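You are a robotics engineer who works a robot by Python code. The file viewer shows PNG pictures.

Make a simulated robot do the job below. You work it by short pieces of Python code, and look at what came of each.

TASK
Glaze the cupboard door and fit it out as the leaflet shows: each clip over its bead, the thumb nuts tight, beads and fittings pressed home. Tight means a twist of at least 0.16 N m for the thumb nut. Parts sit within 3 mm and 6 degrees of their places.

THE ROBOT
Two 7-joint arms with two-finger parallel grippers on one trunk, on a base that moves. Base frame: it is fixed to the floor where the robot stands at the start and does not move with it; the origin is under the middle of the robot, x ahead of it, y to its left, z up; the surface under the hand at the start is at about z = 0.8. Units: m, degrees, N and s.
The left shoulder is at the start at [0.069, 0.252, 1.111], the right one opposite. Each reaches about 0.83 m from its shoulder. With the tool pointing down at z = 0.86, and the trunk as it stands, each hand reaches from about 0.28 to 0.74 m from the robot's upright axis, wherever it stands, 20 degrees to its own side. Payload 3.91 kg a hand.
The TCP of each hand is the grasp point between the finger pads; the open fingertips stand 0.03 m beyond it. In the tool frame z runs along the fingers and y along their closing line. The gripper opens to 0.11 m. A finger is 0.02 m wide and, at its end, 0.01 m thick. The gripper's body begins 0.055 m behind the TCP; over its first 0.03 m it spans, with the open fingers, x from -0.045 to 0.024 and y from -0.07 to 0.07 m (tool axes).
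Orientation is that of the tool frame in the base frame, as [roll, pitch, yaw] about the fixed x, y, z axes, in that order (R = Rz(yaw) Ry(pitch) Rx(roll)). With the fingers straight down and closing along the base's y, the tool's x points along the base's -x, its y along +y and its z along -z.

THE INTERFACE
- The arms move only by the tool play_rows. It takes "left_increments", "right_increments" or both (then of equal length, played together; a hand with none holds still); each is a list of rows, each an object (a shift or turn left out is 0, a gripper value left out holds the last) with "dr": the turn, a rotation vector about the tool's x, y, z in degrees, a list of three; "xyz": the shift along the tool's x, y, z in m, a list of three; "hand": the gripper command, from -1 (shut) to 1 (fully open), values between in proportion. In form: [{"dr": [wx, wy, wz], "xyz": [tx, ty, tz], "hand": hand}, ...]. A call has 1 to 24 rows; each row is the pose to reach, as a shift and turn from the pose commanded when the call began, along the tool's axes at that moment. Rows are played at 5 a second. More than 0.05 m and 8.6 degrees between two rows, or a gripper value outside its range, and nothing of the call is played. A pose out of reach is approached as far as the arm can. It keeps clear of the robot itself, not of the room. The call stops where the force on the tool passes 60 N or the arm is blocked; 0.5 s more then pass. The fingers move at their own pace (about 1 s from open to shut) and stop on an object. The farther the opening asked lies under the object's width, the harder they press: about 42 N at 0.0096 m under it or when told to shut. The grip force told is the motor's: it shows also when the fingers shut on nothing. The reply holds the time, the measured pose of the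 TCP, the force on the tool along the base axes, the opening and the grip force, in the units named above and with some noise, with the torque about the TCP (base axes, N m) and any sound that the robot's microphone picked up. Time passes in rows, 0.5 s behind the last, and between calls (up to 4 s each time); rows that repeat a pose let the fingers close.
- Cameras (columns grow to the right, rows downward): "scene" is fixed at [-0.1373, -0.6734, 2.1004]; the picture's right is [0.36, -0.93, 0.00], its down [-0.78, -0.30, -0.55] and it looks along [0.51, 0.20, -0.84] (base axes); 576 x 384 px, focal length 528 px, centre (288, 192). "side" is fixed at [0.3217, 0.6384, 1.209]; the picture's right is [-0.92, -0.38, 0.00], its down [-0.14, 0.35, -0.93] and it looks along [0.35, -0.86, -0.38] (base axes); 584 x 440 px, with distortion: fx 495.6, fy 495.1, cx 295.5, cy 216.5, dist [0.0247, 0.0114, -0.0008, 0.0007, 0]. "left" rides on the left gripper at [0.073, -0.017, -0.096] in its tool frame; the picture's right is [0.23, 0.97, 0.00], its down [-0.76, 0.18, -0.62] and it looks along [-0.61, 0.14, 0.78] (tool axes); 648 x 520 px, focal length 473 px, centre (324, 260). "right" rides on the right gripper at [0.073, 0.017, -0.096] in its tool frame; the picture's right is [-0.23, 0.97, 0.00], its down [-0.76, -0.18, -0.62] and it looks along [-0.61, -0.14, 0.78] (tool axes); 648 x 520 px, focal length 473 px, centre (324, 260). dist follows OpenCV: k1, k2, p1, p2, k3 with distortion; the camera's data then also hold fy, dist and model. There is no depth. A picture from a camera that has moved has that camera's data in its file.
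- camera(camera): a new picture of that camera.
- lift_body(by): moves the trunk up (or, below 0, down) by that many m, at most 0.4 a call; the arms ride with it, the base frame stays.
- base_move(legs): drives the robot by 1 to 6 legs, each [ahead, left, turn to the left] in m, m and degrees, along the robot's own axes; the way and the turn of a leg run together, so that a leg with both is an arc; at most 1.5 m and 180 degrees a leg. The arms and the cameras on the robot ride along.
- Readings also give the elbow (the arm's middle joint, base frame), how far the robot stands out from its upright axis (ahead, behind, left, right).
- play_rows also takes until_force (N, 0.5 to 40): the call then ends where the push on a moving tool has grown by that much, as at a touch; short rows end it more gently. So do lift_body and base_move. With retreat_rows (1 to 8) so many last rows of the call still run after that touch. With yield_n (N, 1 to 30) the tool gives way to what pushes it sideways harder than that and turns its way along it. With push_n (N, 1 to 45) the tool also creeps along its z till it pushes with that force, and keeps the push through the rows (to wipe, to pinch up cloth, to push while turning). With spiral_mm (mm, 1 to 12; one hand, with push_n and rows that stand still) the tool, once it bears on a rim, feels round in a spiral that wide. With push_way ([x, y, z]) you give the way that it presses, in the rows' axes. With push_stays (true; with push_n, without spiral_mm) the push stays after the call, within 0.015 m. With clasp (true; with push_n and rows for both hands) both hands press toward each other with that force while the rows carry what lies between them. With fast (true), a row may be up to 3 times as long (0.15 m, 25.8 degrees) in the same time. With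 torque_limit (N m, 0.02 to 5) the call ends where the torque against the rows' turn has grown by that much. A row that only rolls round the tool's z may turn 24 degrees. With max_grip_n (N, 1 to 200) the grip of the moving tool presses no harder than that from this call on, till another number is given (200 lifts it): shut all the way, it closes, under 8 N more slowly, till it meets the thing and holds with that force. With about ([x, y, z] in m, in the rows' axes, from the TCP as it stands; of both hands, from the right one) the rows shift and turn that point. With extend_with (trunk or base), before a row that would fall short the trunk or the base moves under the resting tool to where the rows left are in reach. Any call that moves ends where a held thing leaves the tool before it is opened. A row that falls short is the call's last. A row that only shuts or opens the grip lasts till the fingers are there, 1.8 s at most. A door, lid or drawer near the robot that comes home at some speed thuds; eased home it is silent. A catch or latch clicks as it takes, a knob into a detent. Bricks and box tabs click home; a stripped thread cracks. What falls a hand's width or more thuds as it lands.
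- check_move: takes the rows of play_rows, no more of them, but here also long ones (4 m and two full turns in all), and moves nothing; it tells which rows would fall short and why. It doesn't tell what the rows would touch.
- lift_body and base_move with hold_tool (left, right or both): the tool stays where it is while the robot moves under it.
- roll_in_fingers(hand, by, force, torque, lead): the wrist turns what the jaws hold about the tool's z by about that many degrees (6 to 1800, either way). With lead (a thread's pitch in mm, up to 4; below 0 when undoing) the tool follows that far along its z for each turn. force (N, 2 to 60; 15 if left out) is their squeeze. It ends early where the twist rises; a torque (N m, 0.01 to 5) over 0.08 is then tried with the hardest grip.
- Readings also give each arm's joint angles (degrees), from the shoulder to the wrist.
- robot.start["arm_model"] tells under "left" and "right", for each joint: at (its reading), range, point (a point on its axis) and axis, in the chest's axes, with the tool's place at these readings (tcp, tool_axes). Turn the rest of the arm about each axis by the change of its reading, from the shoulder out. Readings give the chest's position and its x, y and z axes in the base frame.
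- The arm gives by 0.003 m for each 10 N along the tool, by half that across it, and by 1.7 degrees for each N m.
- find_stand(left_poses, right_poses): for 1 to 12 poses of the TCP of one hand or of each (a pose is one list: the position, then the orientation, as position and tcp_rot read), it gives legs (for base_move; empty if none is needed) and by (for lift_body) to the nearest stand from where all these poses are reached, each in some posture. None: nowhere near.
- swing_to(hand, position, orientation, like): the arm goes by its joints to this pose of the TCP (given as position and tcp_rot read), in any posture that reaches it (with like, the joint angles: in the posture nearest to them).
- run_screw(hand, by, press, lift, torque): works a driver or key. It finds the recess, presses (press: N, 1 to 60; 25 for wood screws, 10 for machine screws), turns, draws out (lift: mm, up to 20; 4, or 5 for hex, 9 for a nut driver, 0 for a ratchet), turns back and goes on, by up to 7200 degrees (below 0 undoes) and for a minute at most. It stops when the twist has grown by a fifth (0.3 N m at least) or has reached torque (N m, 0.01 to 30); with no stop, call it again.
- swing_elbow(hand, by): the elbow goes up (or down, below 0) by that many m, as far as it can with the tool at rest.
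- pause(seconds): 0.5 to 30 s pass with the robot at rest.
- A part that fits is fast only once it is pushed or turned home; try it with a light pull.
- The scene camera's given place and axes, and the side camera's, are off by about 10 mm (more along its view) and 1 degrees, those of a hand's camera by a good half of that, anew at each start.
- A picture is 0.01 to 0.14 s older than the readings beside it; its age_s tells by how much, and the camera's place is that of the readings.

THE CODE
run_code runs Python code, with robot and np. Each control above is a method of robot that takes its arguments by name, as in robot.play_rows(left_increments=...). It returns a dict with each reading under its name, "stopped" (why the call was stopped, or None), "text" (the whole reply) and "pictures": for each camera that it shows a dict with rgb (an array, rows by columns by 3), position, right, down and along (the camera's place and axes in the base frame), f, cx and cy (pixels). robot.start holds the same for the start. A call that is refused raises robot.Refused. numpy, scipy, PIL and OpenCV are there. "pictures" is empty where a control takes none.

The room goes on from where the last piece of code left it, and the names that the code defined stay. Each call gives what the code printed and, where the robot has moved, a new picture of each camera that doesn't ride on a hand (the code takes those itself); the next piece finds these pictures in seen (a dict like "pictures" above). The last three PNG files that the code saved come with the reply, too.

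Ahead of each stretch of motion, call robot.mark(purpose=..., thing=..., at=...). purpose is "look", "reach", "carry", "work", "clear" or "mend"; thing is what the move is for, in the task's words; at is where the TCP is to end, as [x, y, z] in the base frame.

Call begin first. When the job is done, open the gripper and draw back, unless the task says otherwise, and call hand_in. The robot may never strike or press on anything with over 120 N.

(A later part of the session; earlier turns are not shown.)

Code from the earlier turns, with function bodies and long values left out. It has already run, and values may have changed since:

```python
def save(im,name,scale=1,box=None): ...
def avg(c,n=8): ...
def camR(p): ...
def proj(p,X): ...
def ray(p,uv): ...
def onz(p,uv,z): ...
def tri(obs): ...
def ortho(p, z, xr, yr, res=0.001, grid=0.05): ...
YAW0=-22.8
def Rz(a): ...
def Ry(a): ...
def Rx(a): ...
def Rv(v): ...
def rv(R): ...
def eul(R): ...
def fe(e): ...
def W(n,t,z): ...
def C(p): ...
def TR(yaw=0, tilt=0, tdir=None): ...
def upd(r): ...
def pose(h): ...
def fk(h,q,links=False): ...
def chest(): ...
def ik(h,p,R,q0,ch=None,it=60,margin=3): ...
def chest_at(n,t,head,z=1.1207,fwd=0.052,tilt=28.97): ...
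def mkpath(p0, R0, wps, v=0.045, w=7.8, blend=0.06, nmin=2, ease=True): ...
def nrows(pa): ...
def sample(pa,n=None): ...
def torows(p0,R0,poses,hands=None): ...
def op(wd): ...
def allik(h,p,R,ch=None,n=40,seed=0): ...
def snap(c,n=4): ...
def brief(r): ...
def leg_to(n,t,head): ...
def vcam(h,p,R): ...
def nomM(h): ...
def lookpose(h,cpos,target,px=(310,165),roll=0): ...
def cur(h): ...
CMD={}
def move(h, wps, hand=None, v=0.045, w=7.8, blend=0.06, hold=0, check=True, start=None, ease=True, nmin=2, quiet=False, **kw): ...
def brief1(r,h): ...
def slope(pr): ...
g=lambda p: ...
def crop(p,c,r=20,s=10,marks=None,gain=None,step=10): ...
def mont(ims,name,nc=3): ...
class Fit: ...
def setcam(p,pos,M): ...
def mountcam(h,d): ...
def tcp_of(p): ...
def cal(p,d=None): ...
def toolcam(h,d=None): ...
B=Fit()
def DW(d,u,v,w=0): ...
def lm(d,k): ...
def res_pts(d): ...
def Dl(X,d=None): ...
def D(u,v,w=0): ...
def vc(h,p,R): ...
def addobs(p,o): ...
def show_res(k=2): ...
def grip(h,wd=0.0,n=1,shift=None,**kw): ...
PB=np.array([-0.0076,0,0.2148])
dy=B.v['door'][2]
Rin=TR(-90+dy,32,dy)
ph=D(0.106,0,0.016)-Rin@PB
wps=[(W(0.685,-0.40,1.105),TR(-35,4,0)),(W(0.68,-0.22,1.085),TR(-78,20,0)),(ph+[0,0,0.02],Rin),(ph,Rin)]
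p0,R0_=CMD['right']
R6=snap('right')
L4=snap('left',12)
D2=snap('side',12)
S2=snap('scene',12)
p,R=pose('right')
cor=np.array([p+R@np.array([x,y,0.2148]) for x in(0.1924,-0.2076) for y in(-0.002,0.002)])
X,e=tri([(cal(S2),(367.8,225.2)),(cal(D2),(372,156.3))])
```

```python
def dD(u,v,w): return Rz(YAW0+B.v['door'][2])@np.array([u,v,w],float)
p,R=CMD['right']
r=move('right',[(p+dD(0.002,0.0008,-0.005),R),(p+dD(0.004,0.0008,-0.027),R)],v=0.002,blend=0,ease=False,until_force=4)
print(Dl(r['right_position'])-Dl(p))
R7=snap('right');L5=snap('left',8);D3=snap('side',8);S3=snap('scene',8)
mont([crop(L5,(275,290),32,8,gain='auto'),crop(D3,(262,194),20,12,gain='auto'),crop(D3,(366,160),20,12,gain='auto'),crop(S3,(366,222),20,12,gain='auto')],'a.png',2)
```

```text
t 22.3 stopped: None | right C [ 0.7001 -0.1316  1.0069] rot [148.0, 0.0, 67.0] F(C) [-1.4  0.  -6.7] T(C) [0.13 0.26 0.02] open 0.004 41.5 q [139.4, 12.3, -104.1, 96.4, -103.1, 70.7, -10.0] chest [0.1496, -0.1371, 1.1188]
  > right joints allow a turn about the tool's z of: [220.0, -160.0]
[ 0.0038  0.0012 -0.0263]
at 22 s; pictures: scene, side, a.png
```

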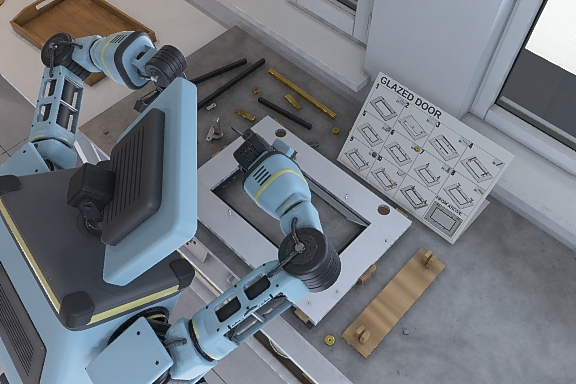

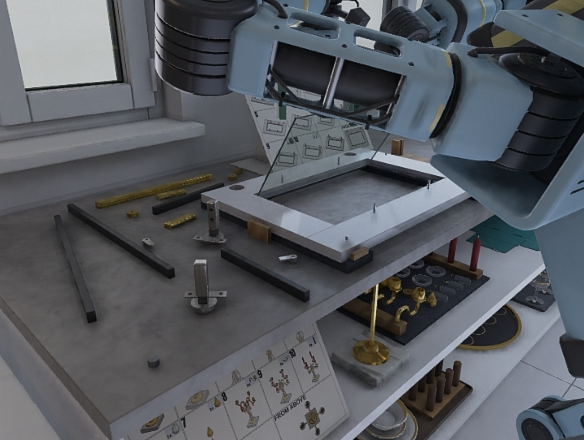

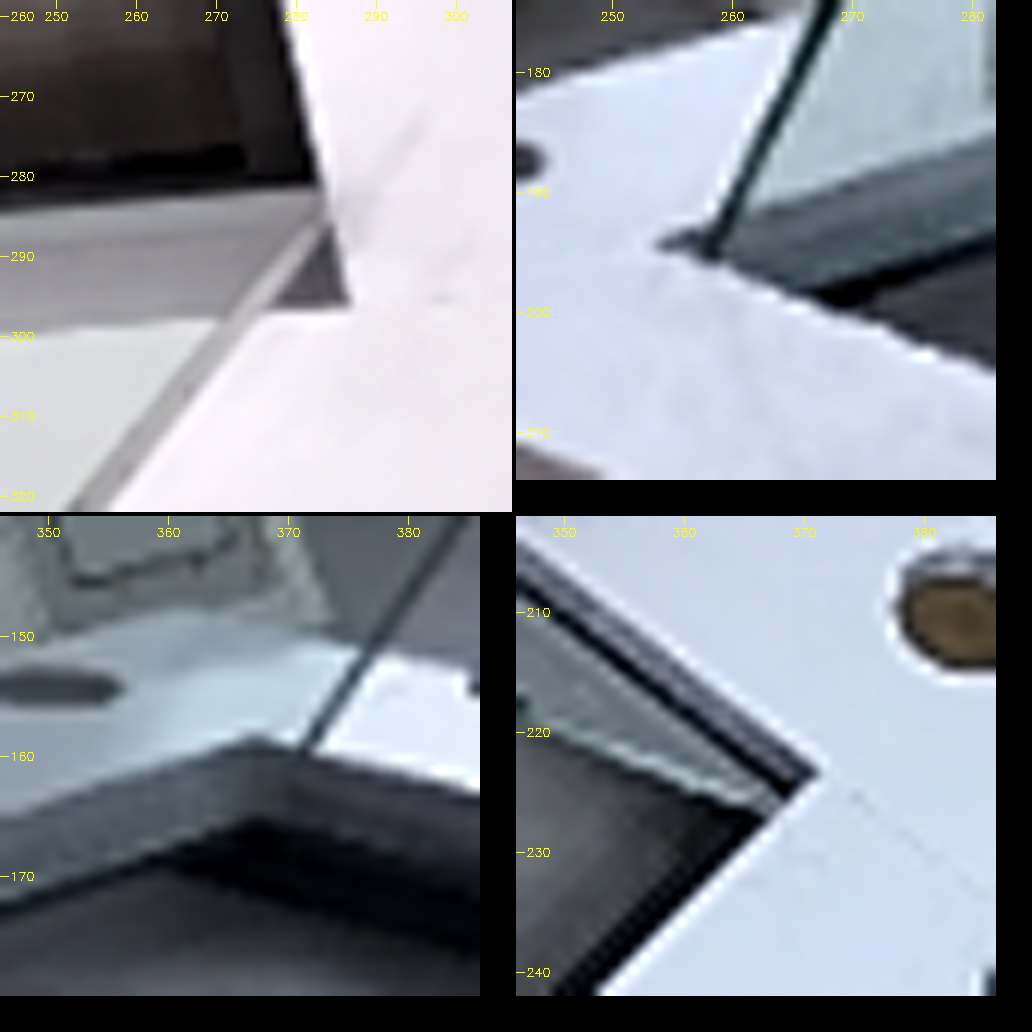

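```python
addobs(L5,{'iFL':(286.8,296.6)})
B.solve(res_pts);show_res(1)
c=cal(L5);zt=B.v['door'][3]
print([Dl(onz(c,uv,zt-0.013)).round(4) for uv in[(282.5,281.2),(243,284.2)]])
print(Dl(pose('right')[0]),Dl(CMD['right'][0]))
mont([crop(L5,(120,300),40,8,gain='auto'),crop(R7,(320,60),60,5,gain='auto')],'a.png',2)
p,R=pose('right');tc=toolcam('right')
print([Dl(onz(cal(R7),uv,zt-0.013)).round(4) for uv in[(311,0),(336,130)]])
```

```text
15 {'iFL': [-0.0, -0.3]} [-0.0006  0.0002 -0.0006  0.0327  0.0645 -0.0125]
[array([ 0.1079,  0.1983, -0.013 ]), array([ 0.1074,  0.1584, -0.013 ])]
[-0.004   0.0092  0.1716] [-0.0038  0.0088  0.171 ]
[array([ 0.1097,  0.0221, -0.013 ]), array([ 0.106 , -0.0561, -0.013 ])]
at 22 s; pictures: a.png
```

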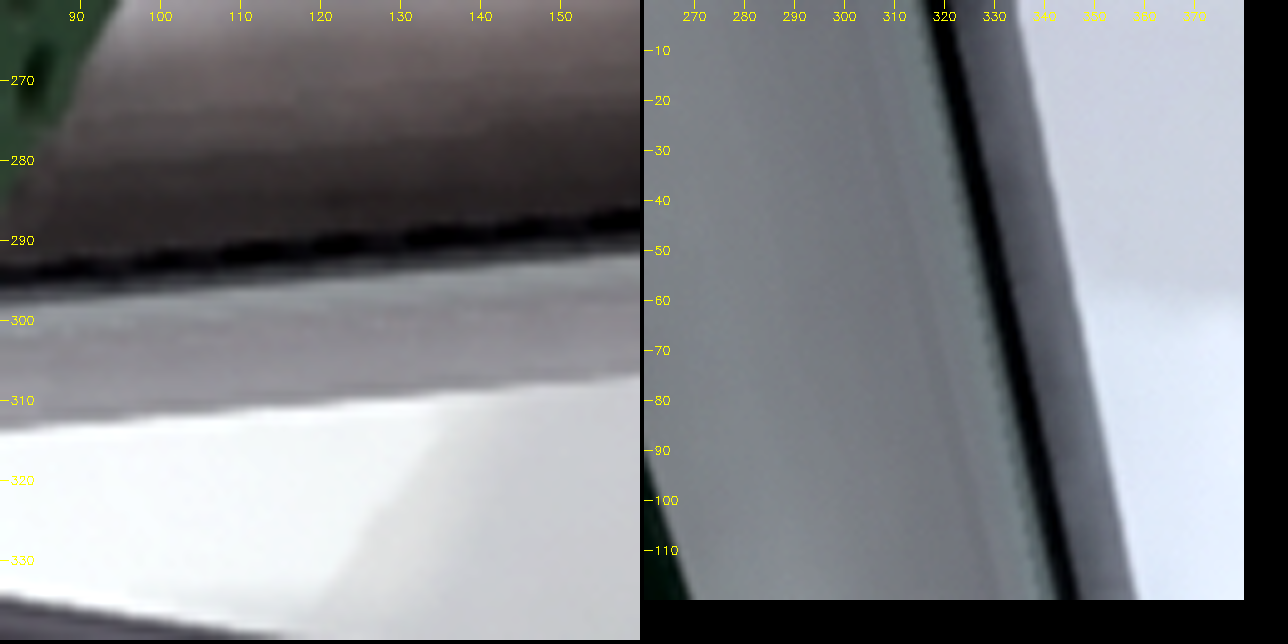

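```python
Lp=0.231; vh=Dl(CMD['right'][0])[1]
def hp(E,al,g,s):
    a=np.radians(al);zh=np.array([np.cos(a),-np.sin(a)]);yh=np.array([np.sin(a),np.cos(a)])
    t=np.asarray(E)+g/2*yh-(0.03-s)*zh
    return D(t[0],vh,t[1]),TR(-90+B.v['door'][2],90-al,B.v['door'][2])
def Eth(th): 
    t=np.radians(th);return np.array([0.1166-0.004*np.sin(t)-Lp*np.cos(t),-0.013+Lp*np.sin(t)])
print(Dl(hp(Eth(58),58,0.004,0.045)[0]),Dl(CMD['right'][0]))
seq=[]
p0,R0_=CMD['right'];p1,R1_=hp(Eth(58),58,0.004,0.045)
for f in(0.4,0.8,1.0): seq.append((p0+(p1-p0)*f,R1_,0.0))
for g in(0.012,0.03,0.05,0.075,0.10):
    th=58-np.degrees(np.arcsin((g-0.004)/2/Lp)); seq.append(hp(Eth(th),58,g,0.045)+(g,))
for f in np.cumsum([0.5,0.8,1,1,1,1,1,1,0.9,0.7,0.4])/9.3:
    seq.append(hp(Eth(th+(14-th)*f),58,0.10,0.045-0.005*f)+(0.10,))
for x in seq: print(Dl(x[0]).round(4),x[2])
rows=torows(p0,R0_,seq,[op(x[2]) for x in seq])
print(robot.check_move(right_increments=rows)['text'])
```

```text
[0.0004 0.0088 0.1712] [-0.0038  0.0088  0.171 ]
[-0.0021  0.0088  0.1711] 0.0
[-0.0004  0.0088  0.1712] 0.0
[0.0004 0.0088 0.1712] 0.0
[0.0005 0.0088 0.1712] 0.012
[0.0008 0.0088 0.1709] 0.03
[0.0013 0.0088 0.1703] 0.05
[0.0023 0.0088 0.1689] 0.075
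[0.0036 0.0088 0.167 ] 0.1
[-0.0013  0.0088  0.1623] 0.1
[-0.009   0.0088  0.1545] 0.1
[-0.018   0.0088  0.1443] 0.1
[-0.0263  0.0088  0.1336] 0.1
[-0.0339  0.0088  0.1224] 0.1
[-0.0408  0.0088  0.1108] 0.1
[-0.047   0.0088  0.0988] 0.1
[-0.0524  0.0088  0.0864] 0.1
[-0.0566  0.0088  0.0751] 0.1
[-0.0594  0.0088  0.0661] 0.1
[-0.0608  0.0088  0.0609] 0.1
every row is in reach
at 22 s; pictures: scene, side
```

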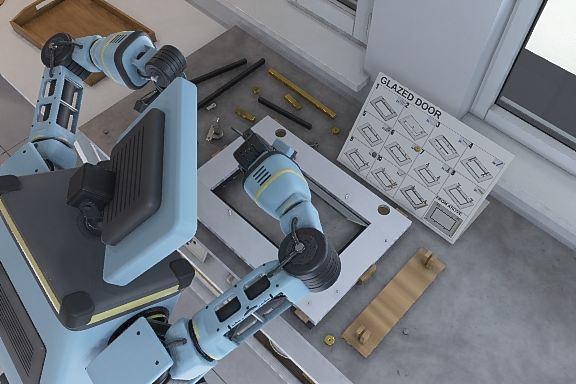

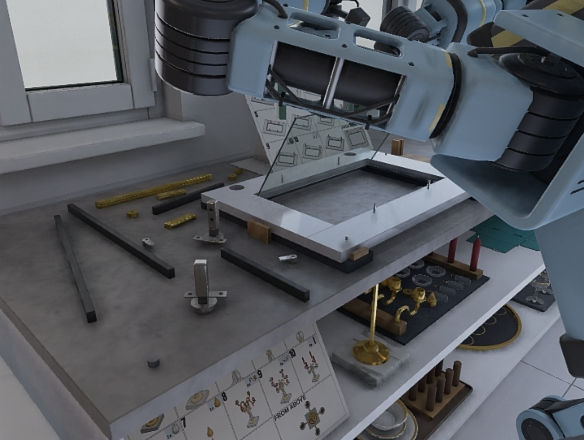

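```python
r=robot.play_rows(right_increments=rows);brief1(r,'right');CMD['right']=seq[-1][:2]
R8=snap('right');L6=snap('left',8);D4=snap('side',8)
save(L6,'a.png',2);save(R8,'b.png',2);save(D4,'c.png',5,(230,110,480,260))
```

```text
t 26.8 stopped: None | right C [ 0.6434 -0.1323  0.8938] rot [147.5, 0.0, 67.1] F(C) [-2.2 -0.6 -4.2] T(C) [-0.03 -0.14  0.02] open 0.1005 1.7 q [131.2, 12.4, -112.2, 109.5, -119.7, 68.9, 8.5] chest [0.1494, -0.137, 1.1188]
  > right joints allow a turn about the tool's z of: [210.0, -200.0]
at 27 s; pictures: scene, side, a.png, b.png, c.png
```

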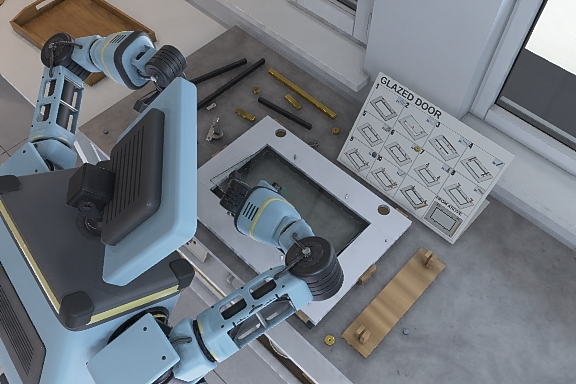

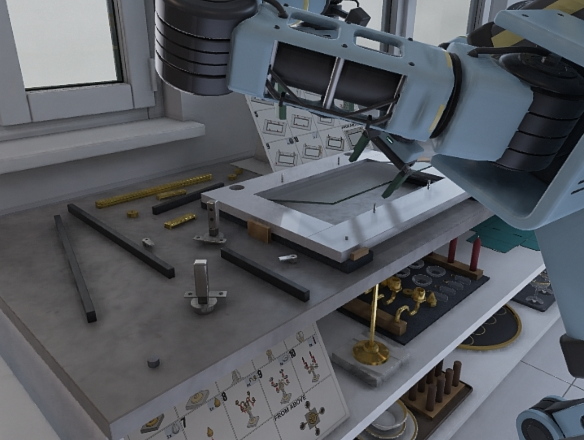

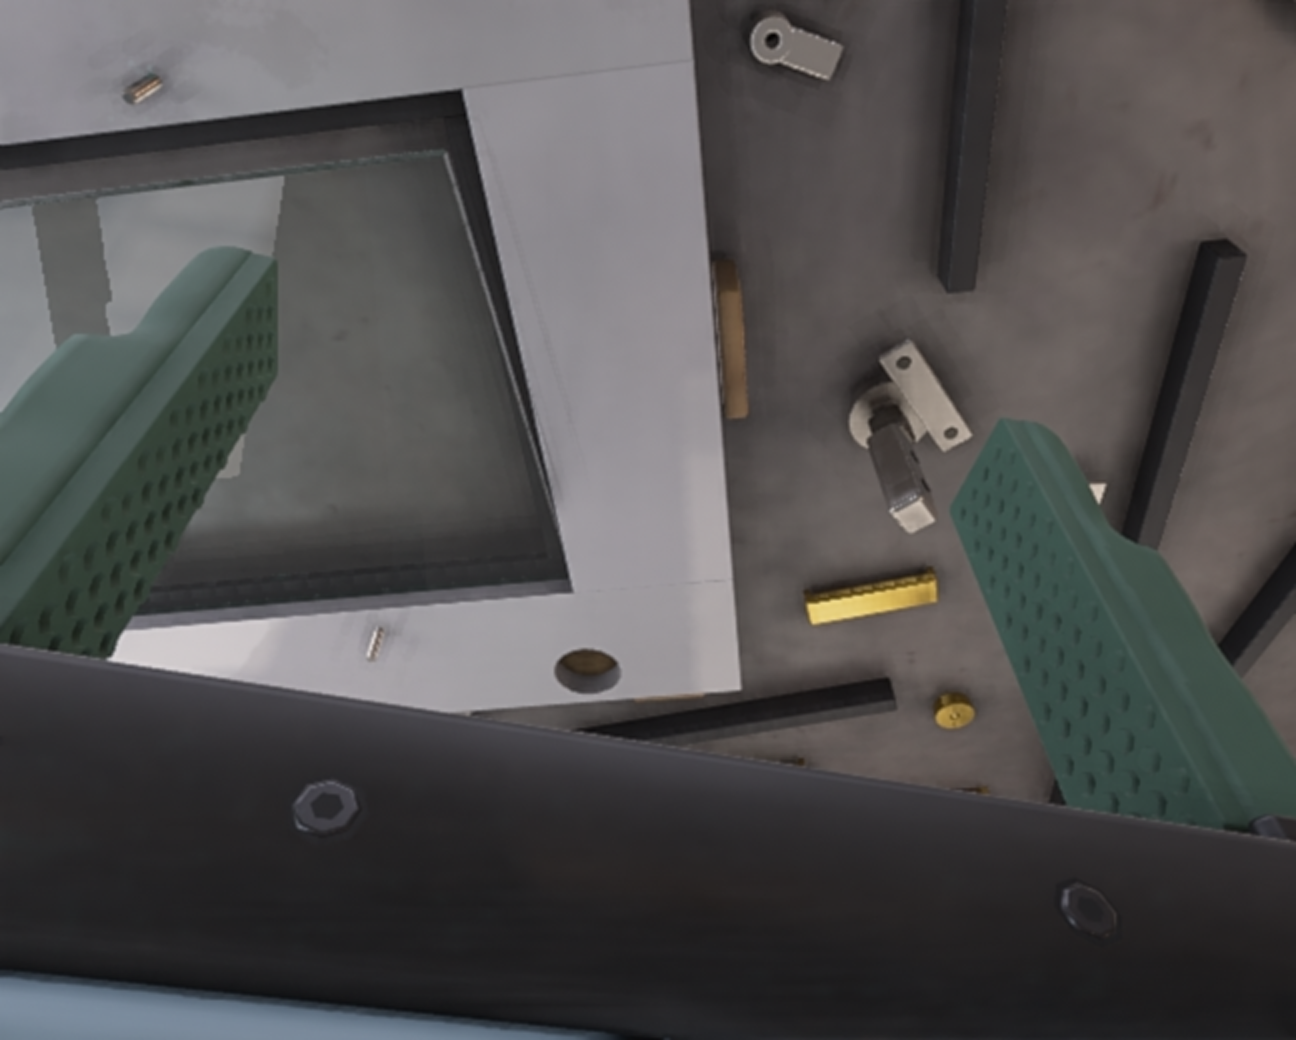

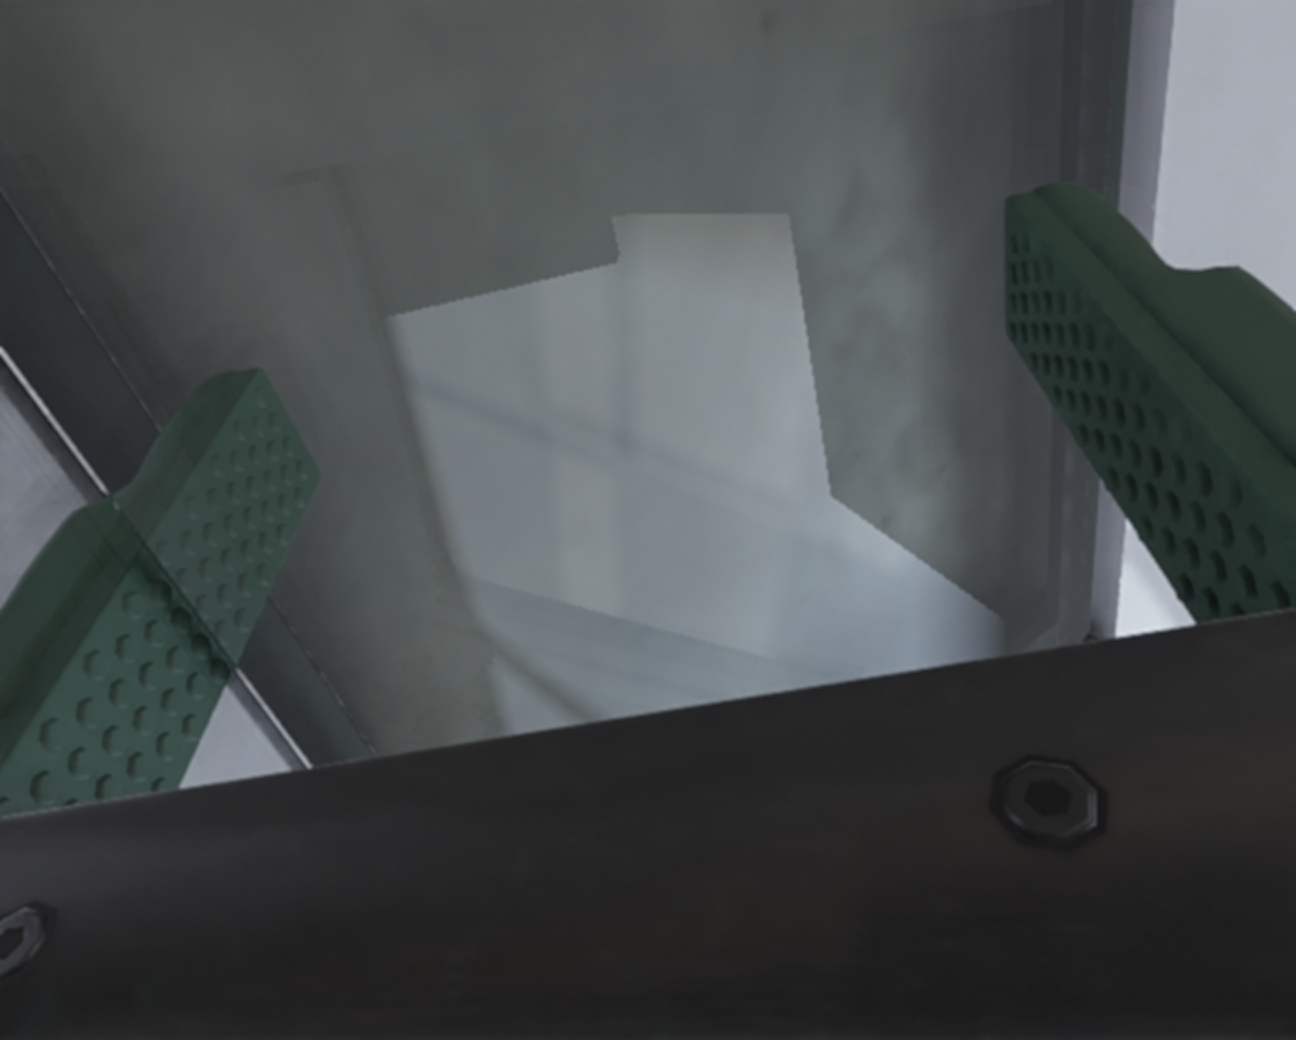

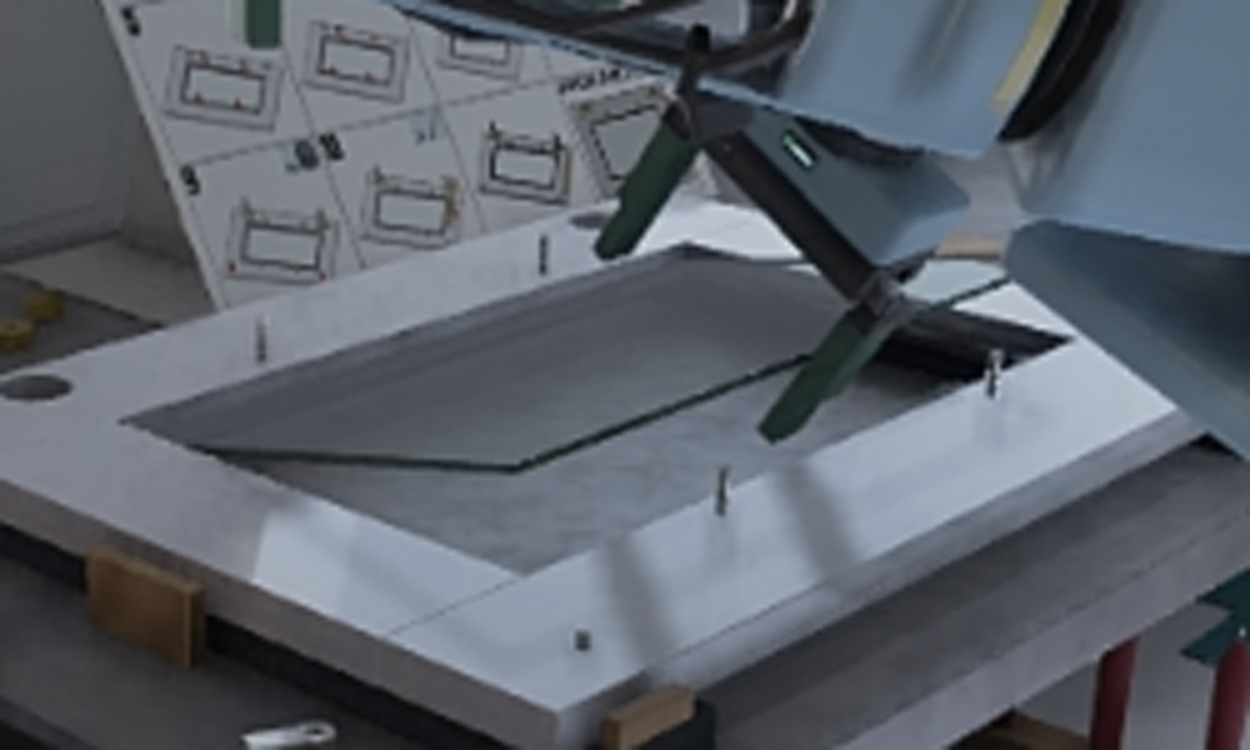

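```python
addobs(L6,{'iNL':(231.3,44.5),'iFL':(286.5,295.5),'FL':(370.7,345),'holeL':(293.8,335.3)})
addobs(R8,{'iFR':(557.8,319)}) if False else None
B.solve(res_pts);show_res(1)
X,e=tri([(cal(L6),(222.7,76.3)),(cal(D4),(333.2,203.4))]);print(Dl(X),e)
p,R=pose('right');print('tip',Dl(p+R@np.array([0,-0.05025,0.03])),'cmd',Dl(CMD['right'][0]),Dl(p),B.v['door'])
tc=toolcam('right')
def ony(c,uv,y):
    d=ray(c,uv);o=c['position'];return o+d*(y-o[1])/d[1]
for uv in[(118,333),(76,279)]:
    x=ony(tc,uv,-0.05025);print(x,Dl(p+R@x))
def tiph(T,al,g):   # TCP pose from the lower pad's tip corner
    return hp(T,al,g,0.0)
T0=Dl(CMD['right'][0]+CMD['right'][1]@np.array([0,-0.05,0.03]))[[0,2]];print(T0)
plan=[(T0[0]-0.0025,T0[1]-0.001,59),(-0.0925,0.0065,60.5),(-0.096,0.0062,62),(-0.0995,0.006,63.5),(-0.1025,0.0058,65),(-0.105,0.0056,66.5),(-0.107,0.0054,68),(-0.1088,0.0052,69),(-0.1104,0.005,70),(-0.1118,0.005,70),(-0.113,0.005,70),(-0.114,0.005,70),(-0.115,0.005,70),(-0.116,0.005,70),(-0.117,0.005,70),(-0.118,0.005,70),(-0.119,0.0055,70)]
for u,w,al in plan:
    th=np.linspace(0,20,2001);E=np.array([Eth(t) for t in th]);k=np.argmin(abs(E[:,1]-(w+(u-E[:,0])*np.tan(np.radians(al)))))
    print(round(u,4),w,al,'theta',th[k].round(1),'edge',E[k].round(4),'outer tip w',round(w-0.0105*np.cos(np.radians(al)),4))
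```

```text
17 {'iNL': [-0.0, 0.1], 'iFL': [-0.1, 0.1], 'FL': [0.1, -0.2], 'holeL': [0.2, -0.1]} [ 0.      0.     -0.0003  0.0133  0.03    0.0317]
[-0.109   0.2007  0.0409] [array([-0.4, -0.4]), array([-0.2, -0. ])]
tip [-0.0869  0.0084  0.0062] cmd [-0.0608  0.0089  0.0609] [-0.0606  0.0084  0.0585] [ 0.7041 -0.1408 -0.1064  0.8353]
[-0.0099 -0.0503 -0.0091] [-0.1079 -0.0015  0.0392]
[ 0.0079 -0.0503 -0.0096] [-0.1082  0.0163  0.0396]
[-0.0873  0.0089]
-0.0898 0.007947170133125403 59 theta 13.3 edge [-0.1091  0.0401] outer tip w 0.0025
-0.0925 0.0065 60.5 theta 12.5 edge [-0.1098  0.037 ] outer tip w 0.0013
-0.096 0.0062 62 theta 11.6 edge [-0.1105  0.0334] outer tip w 0.0013
-0.0995 0.006 63.5 theta 10.6 edge [-0.1112  0.0295] outer tip w 0.0013
-0.1025 0.0058 65 theta 9.6 edge [-0.1118  0.0257] outer tip w 0.0014
-0.105 0.0056 66.5 theta 8.8 edge [-0.1123  0.0224] outer tip w 0.0014
-0.107 0.0054 68 theta 8.1 edge [-0.1127  0.0194] outer tip w 0.0015
-0.1088 0.0052 69 theta 7.3 edge [-0.113   0.0163] outer tip w 0.0014
-0.1104 0.005 70 theta 6.5 edge [-0.1134  0.0131] outer tip w 0.0014
-0.1118 0.005 70 theta 5.7 edge [-0.1136  0.0101] outer tip w 0.0014
-0.113 0.005 70 theta 5.0 edge [-0.1139  0.0073] outer tip w 0.0014
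-0.114 0.005 70 theta 4.5 edge [-0.114  0.005] outer tip w 0.0014
-0.115 0.005 70 theta 3.9 edge [-0.1141  0.0026] outer tip w 0.0014
-0.116 0.005 70 theta 3.3 edge [-0.1143  0.0002] outer tip w 0.0014
-0.117 0.005 70 theta 2.6 edge [-0.1143 -0.0023] outer tip w 0.0014
-0.118 0.005 70 theta 2.0 edge [-0.1144 -0.0049] outer tip w 0.0014
-0.119 0.0055 70 theta 1.5 edge [-0.1144 -0.0071] outer tip w 0.0019
at 27 s; pictures: none, as the robot has not moved
```

```python
p0,R0_=pose('right')
plan=[(-0.0895,0.0062,58.5)]+plan[1:]
seq=[tiph((u,w),al,0.10) for u,w,al in plan]
rows=torows(p0,R0_,seq)
print(robot.check_move(right_increments=rows)['text'])
r=robot.play_rows(right_increments=rows);brief1(r,'right');CMD['right']=seq[-1][:2]
R9=snap('right');L7=snap('left',8);D5=snap('side',8)
save(L7,'a.png',2);save(R9,'b.png',2);save(D5,'c.png',5,(230,110,480,260))
```

```text
every row is in reach
t 30.4 stopped: None | right C [ 0.6292 -0.1312  0.8876] rot [158.7, -0.1, 67.3] F(C) [14.2  1.4 -2.9] T(C) [ 0.01 -0.85  0.12] open 0.0985 0.0 q [130.6, 12.7, -110.2, 106.1, -106.4, 68.3, -0.2] chest [0.1509, -0.1371, 1.1206]
  > right joints allow a turn about the tool's z of: [200.0, -170.0]
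at 30 s; pictures: scene, side, a.png, b.png, c.png
```

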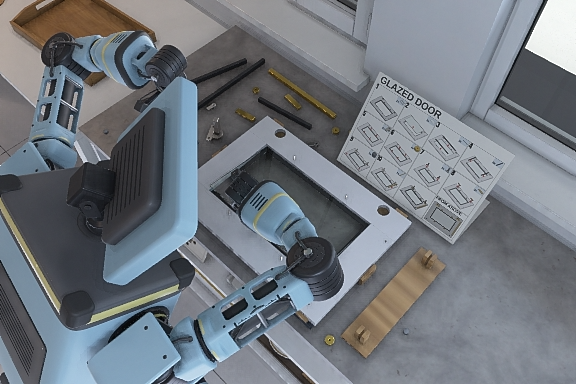

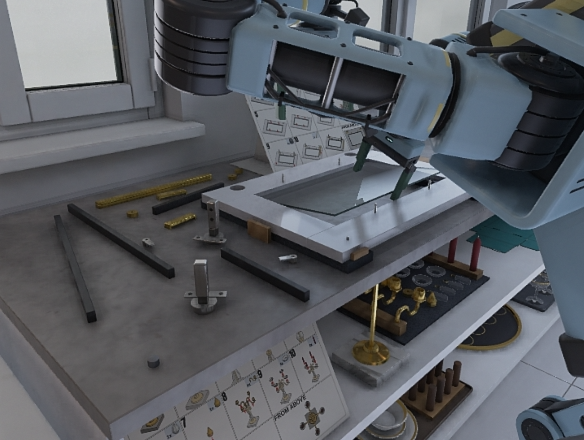

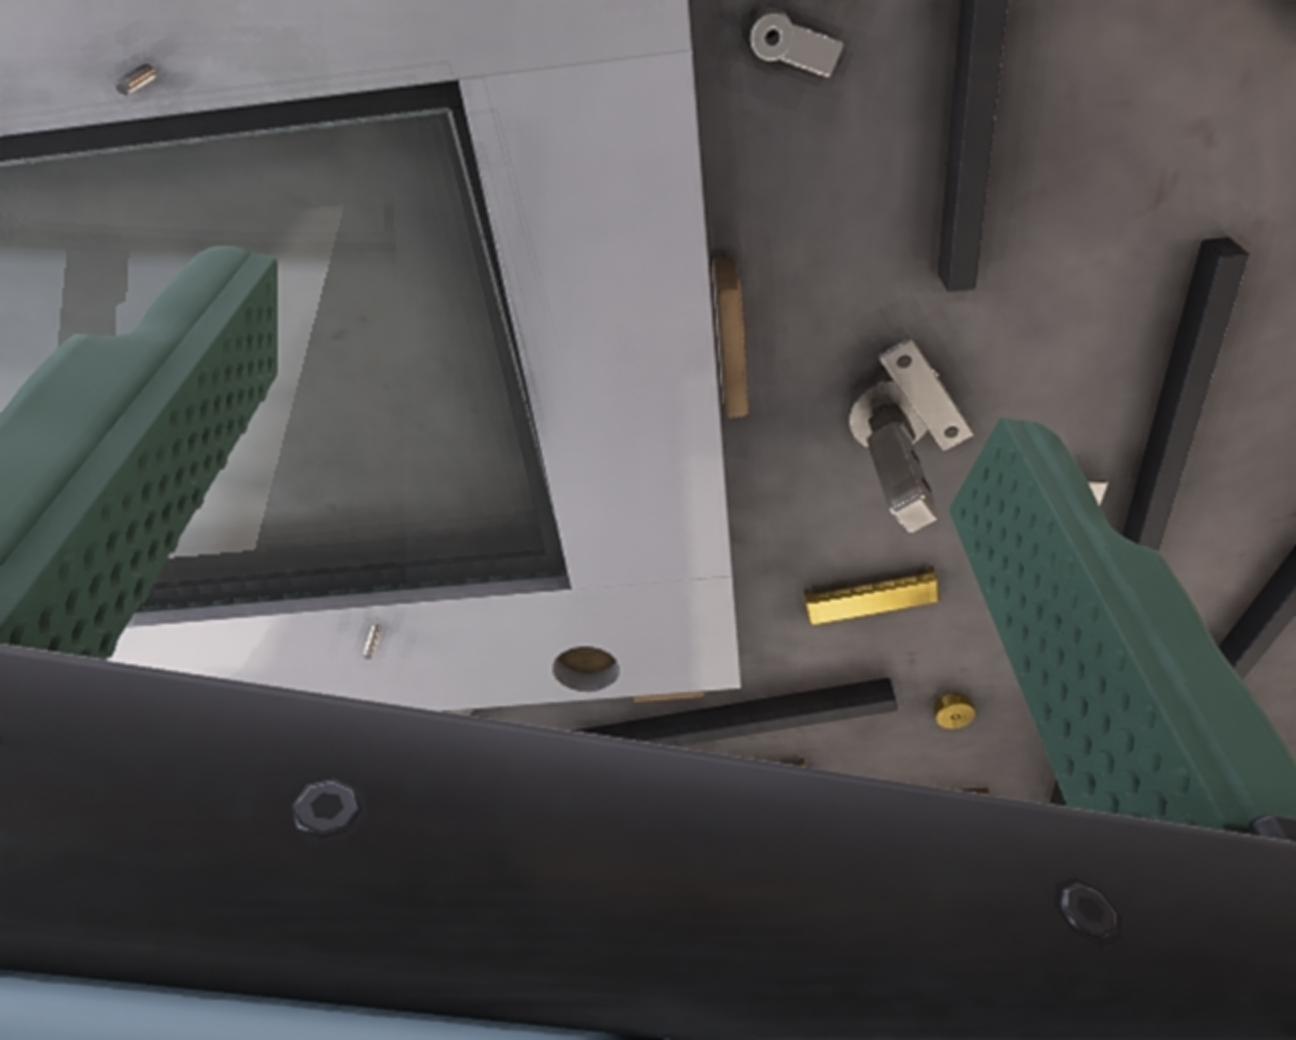

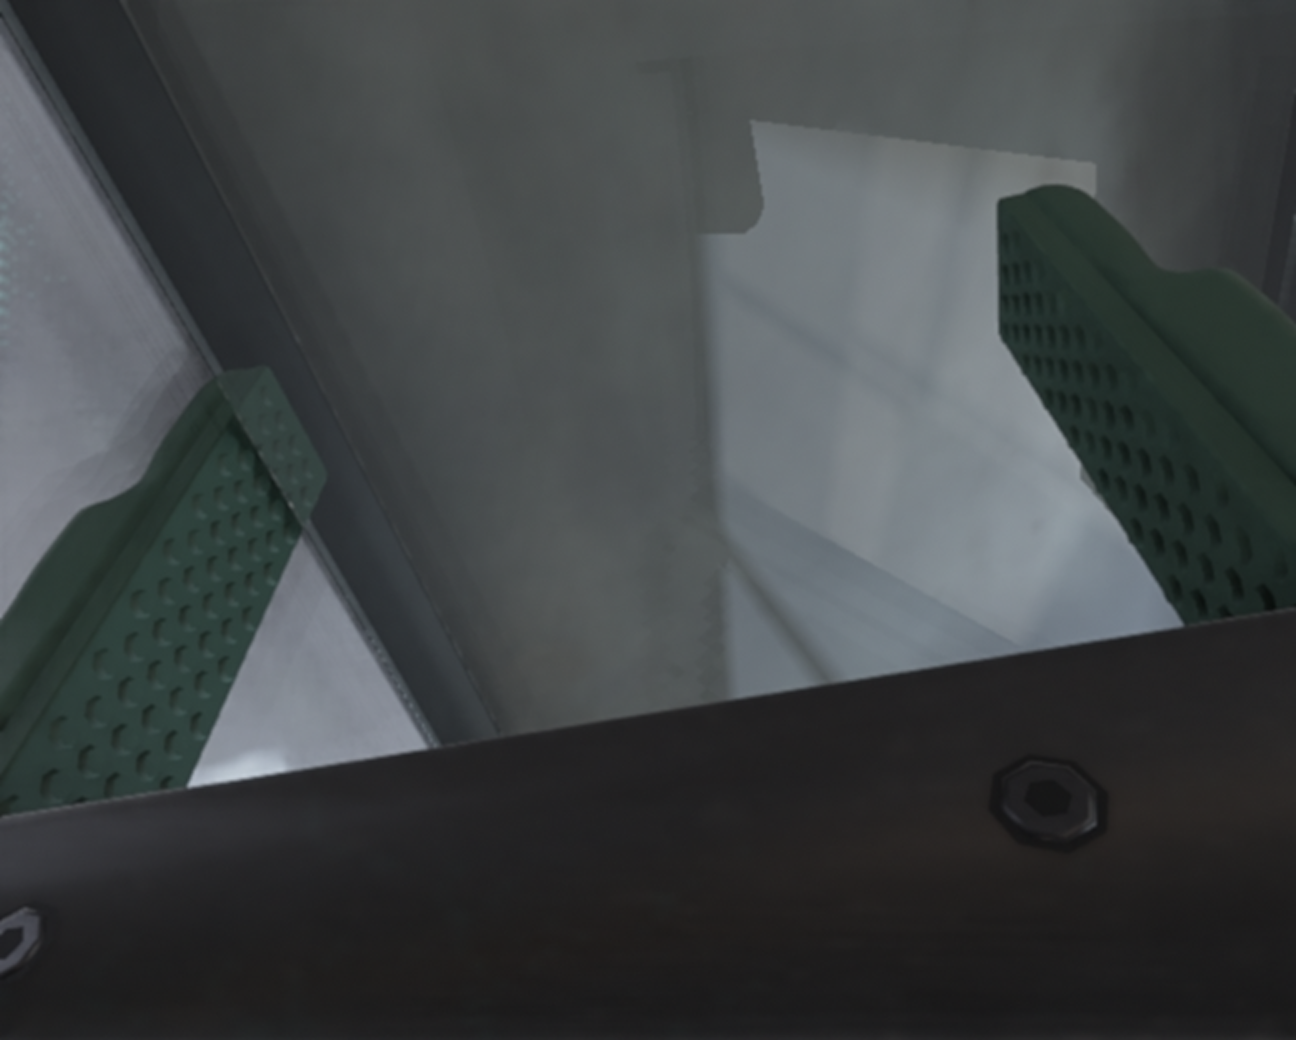

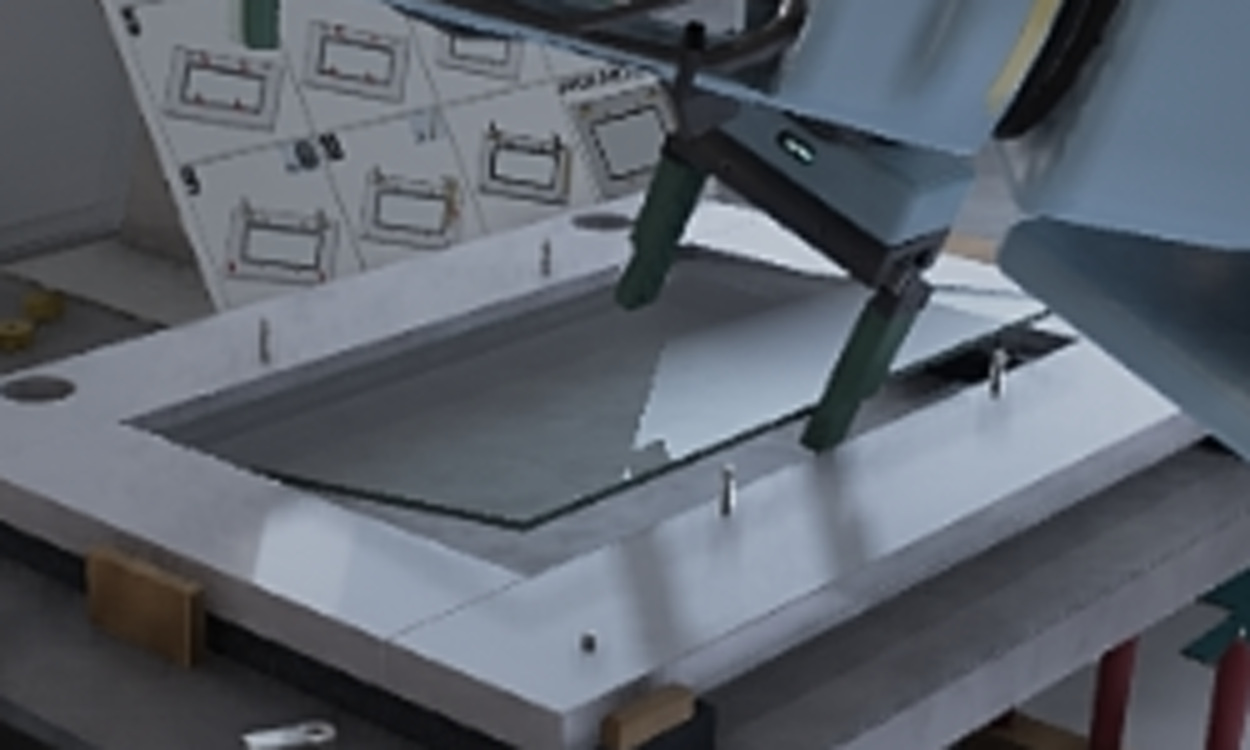

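```python
robot.mark(purpose='mend',thing='pane',at=list(tiph((-0.123,0.009),70,0.1)[0]))
p0,R0_=CMD['right']
seq=[tiph(T,70,0.10) for T in[(-0.115,0.0055),(-0.1105,0.0065),(-0.1105,0.009)]]
r=robot.play_rows(right_increments=torows(p0,R0_,seq));brief1(r,'right');CMD['right']=seq[-1][:2]
p,R=pose('right');print('tip',Dl(p+R@np.array([0,-0.05,0.03])))
D6=snap('side',8);R10=snap('right')
save(D6,'c.png',12,(350,160,450,220));save(R10,'b.png',2)
```

```text
t 31.2 stopped: None | right C [ 0.6304 -0.1323  0.8881] rot [159.2, -0.2, 67.1] F(C) [ -2.2   2.6 -11.9] T(C) [ 0.02 -0.92  0.06] open 0.1007 3.0 q [130.4, 12.6, -110.0, 105.0, -105.4, 68.3, -1.4] chest [0.1513, -0.1383, 1.1199]
  > right joints allow a turn about the tool's z of: [200.0, -170.0]
tip [-0.1097  0.0085  0.007 ]
at 31 s; pictures: scene, side, c.png, b.png
```

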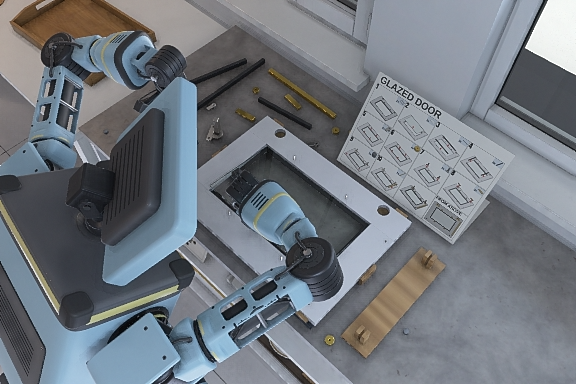

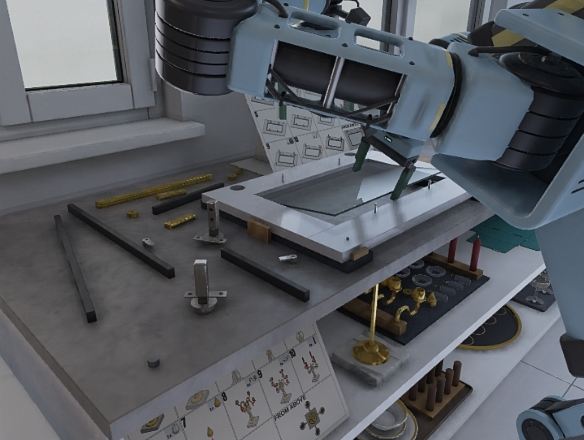

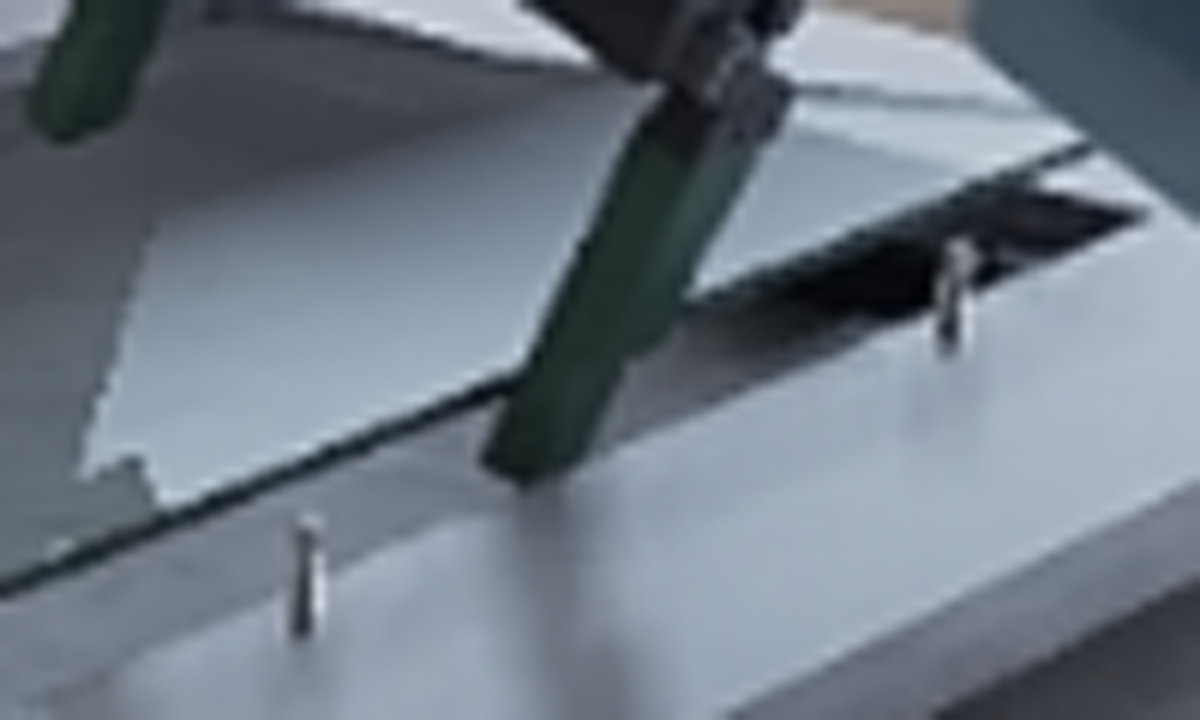

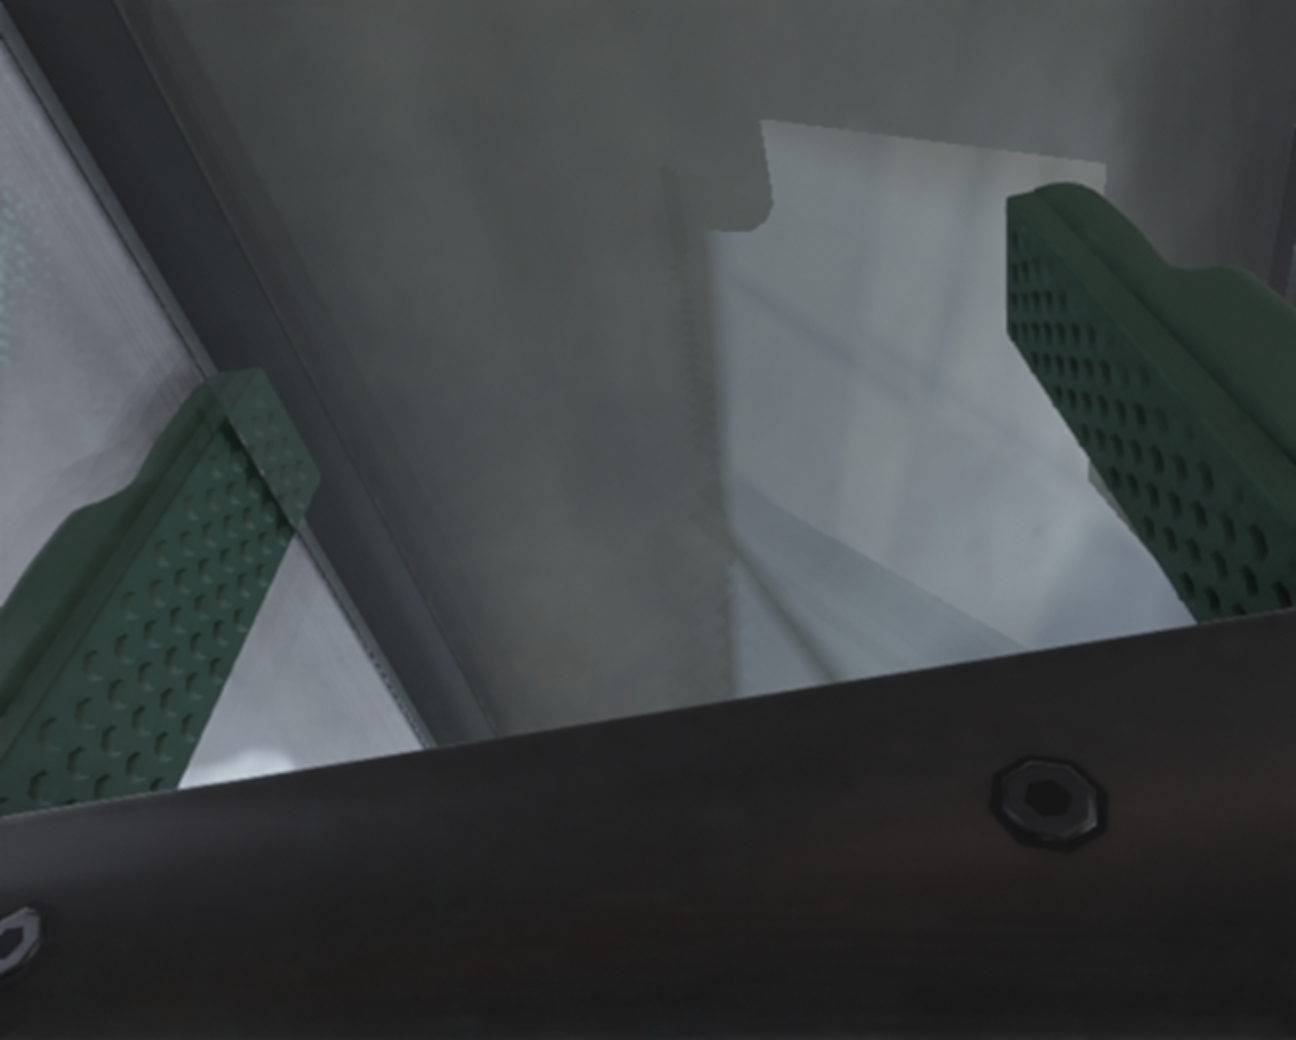

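```python
p0,R0_=CMD['right']
seq=[tiph(T,al,0.10) for T,al in[((-0.1105,0.009),69),((-0.1105,0.0093),68),((-0.1105,0.0097),67),((-0.1105,0.0103),66),((-0.1105,0.0105),66)]]
r=robot.play_rows(right_increments=torows(p0,R0_,seq));brief1(r,'right');CMD['right']=seq[-1][:2]
p,R=pose('right');print('tip',Dl(p+R@np.array([0,-0.05,0.03])))
D6=snap('side',8);R10=snap('right')
save(D6,'c.png',12,(350,160,450,220));save(R10,'b.png',2)
```

```text
t 32.3 stopped: None | right C [ 0.6264 -0.1311  0.8959] rot [156.5, -0.1, 67.3] F(C) [-3.9 -1.1 -3.9] T(C) [-0.02 -0.03  0.03] open 0.1008 2.2 q [131.3, 12.9, -110.1, 107.6, -108.4, 68.8, 1.7] chest [0.1508, -0.1384, 1.12]
  > right joints allow a turn about the tool's z of: [200.0, -180.0]
tip [-0.1116  0.0095  0.0132]
at 32 s; pictures: scene, side, c.png, b.png
```

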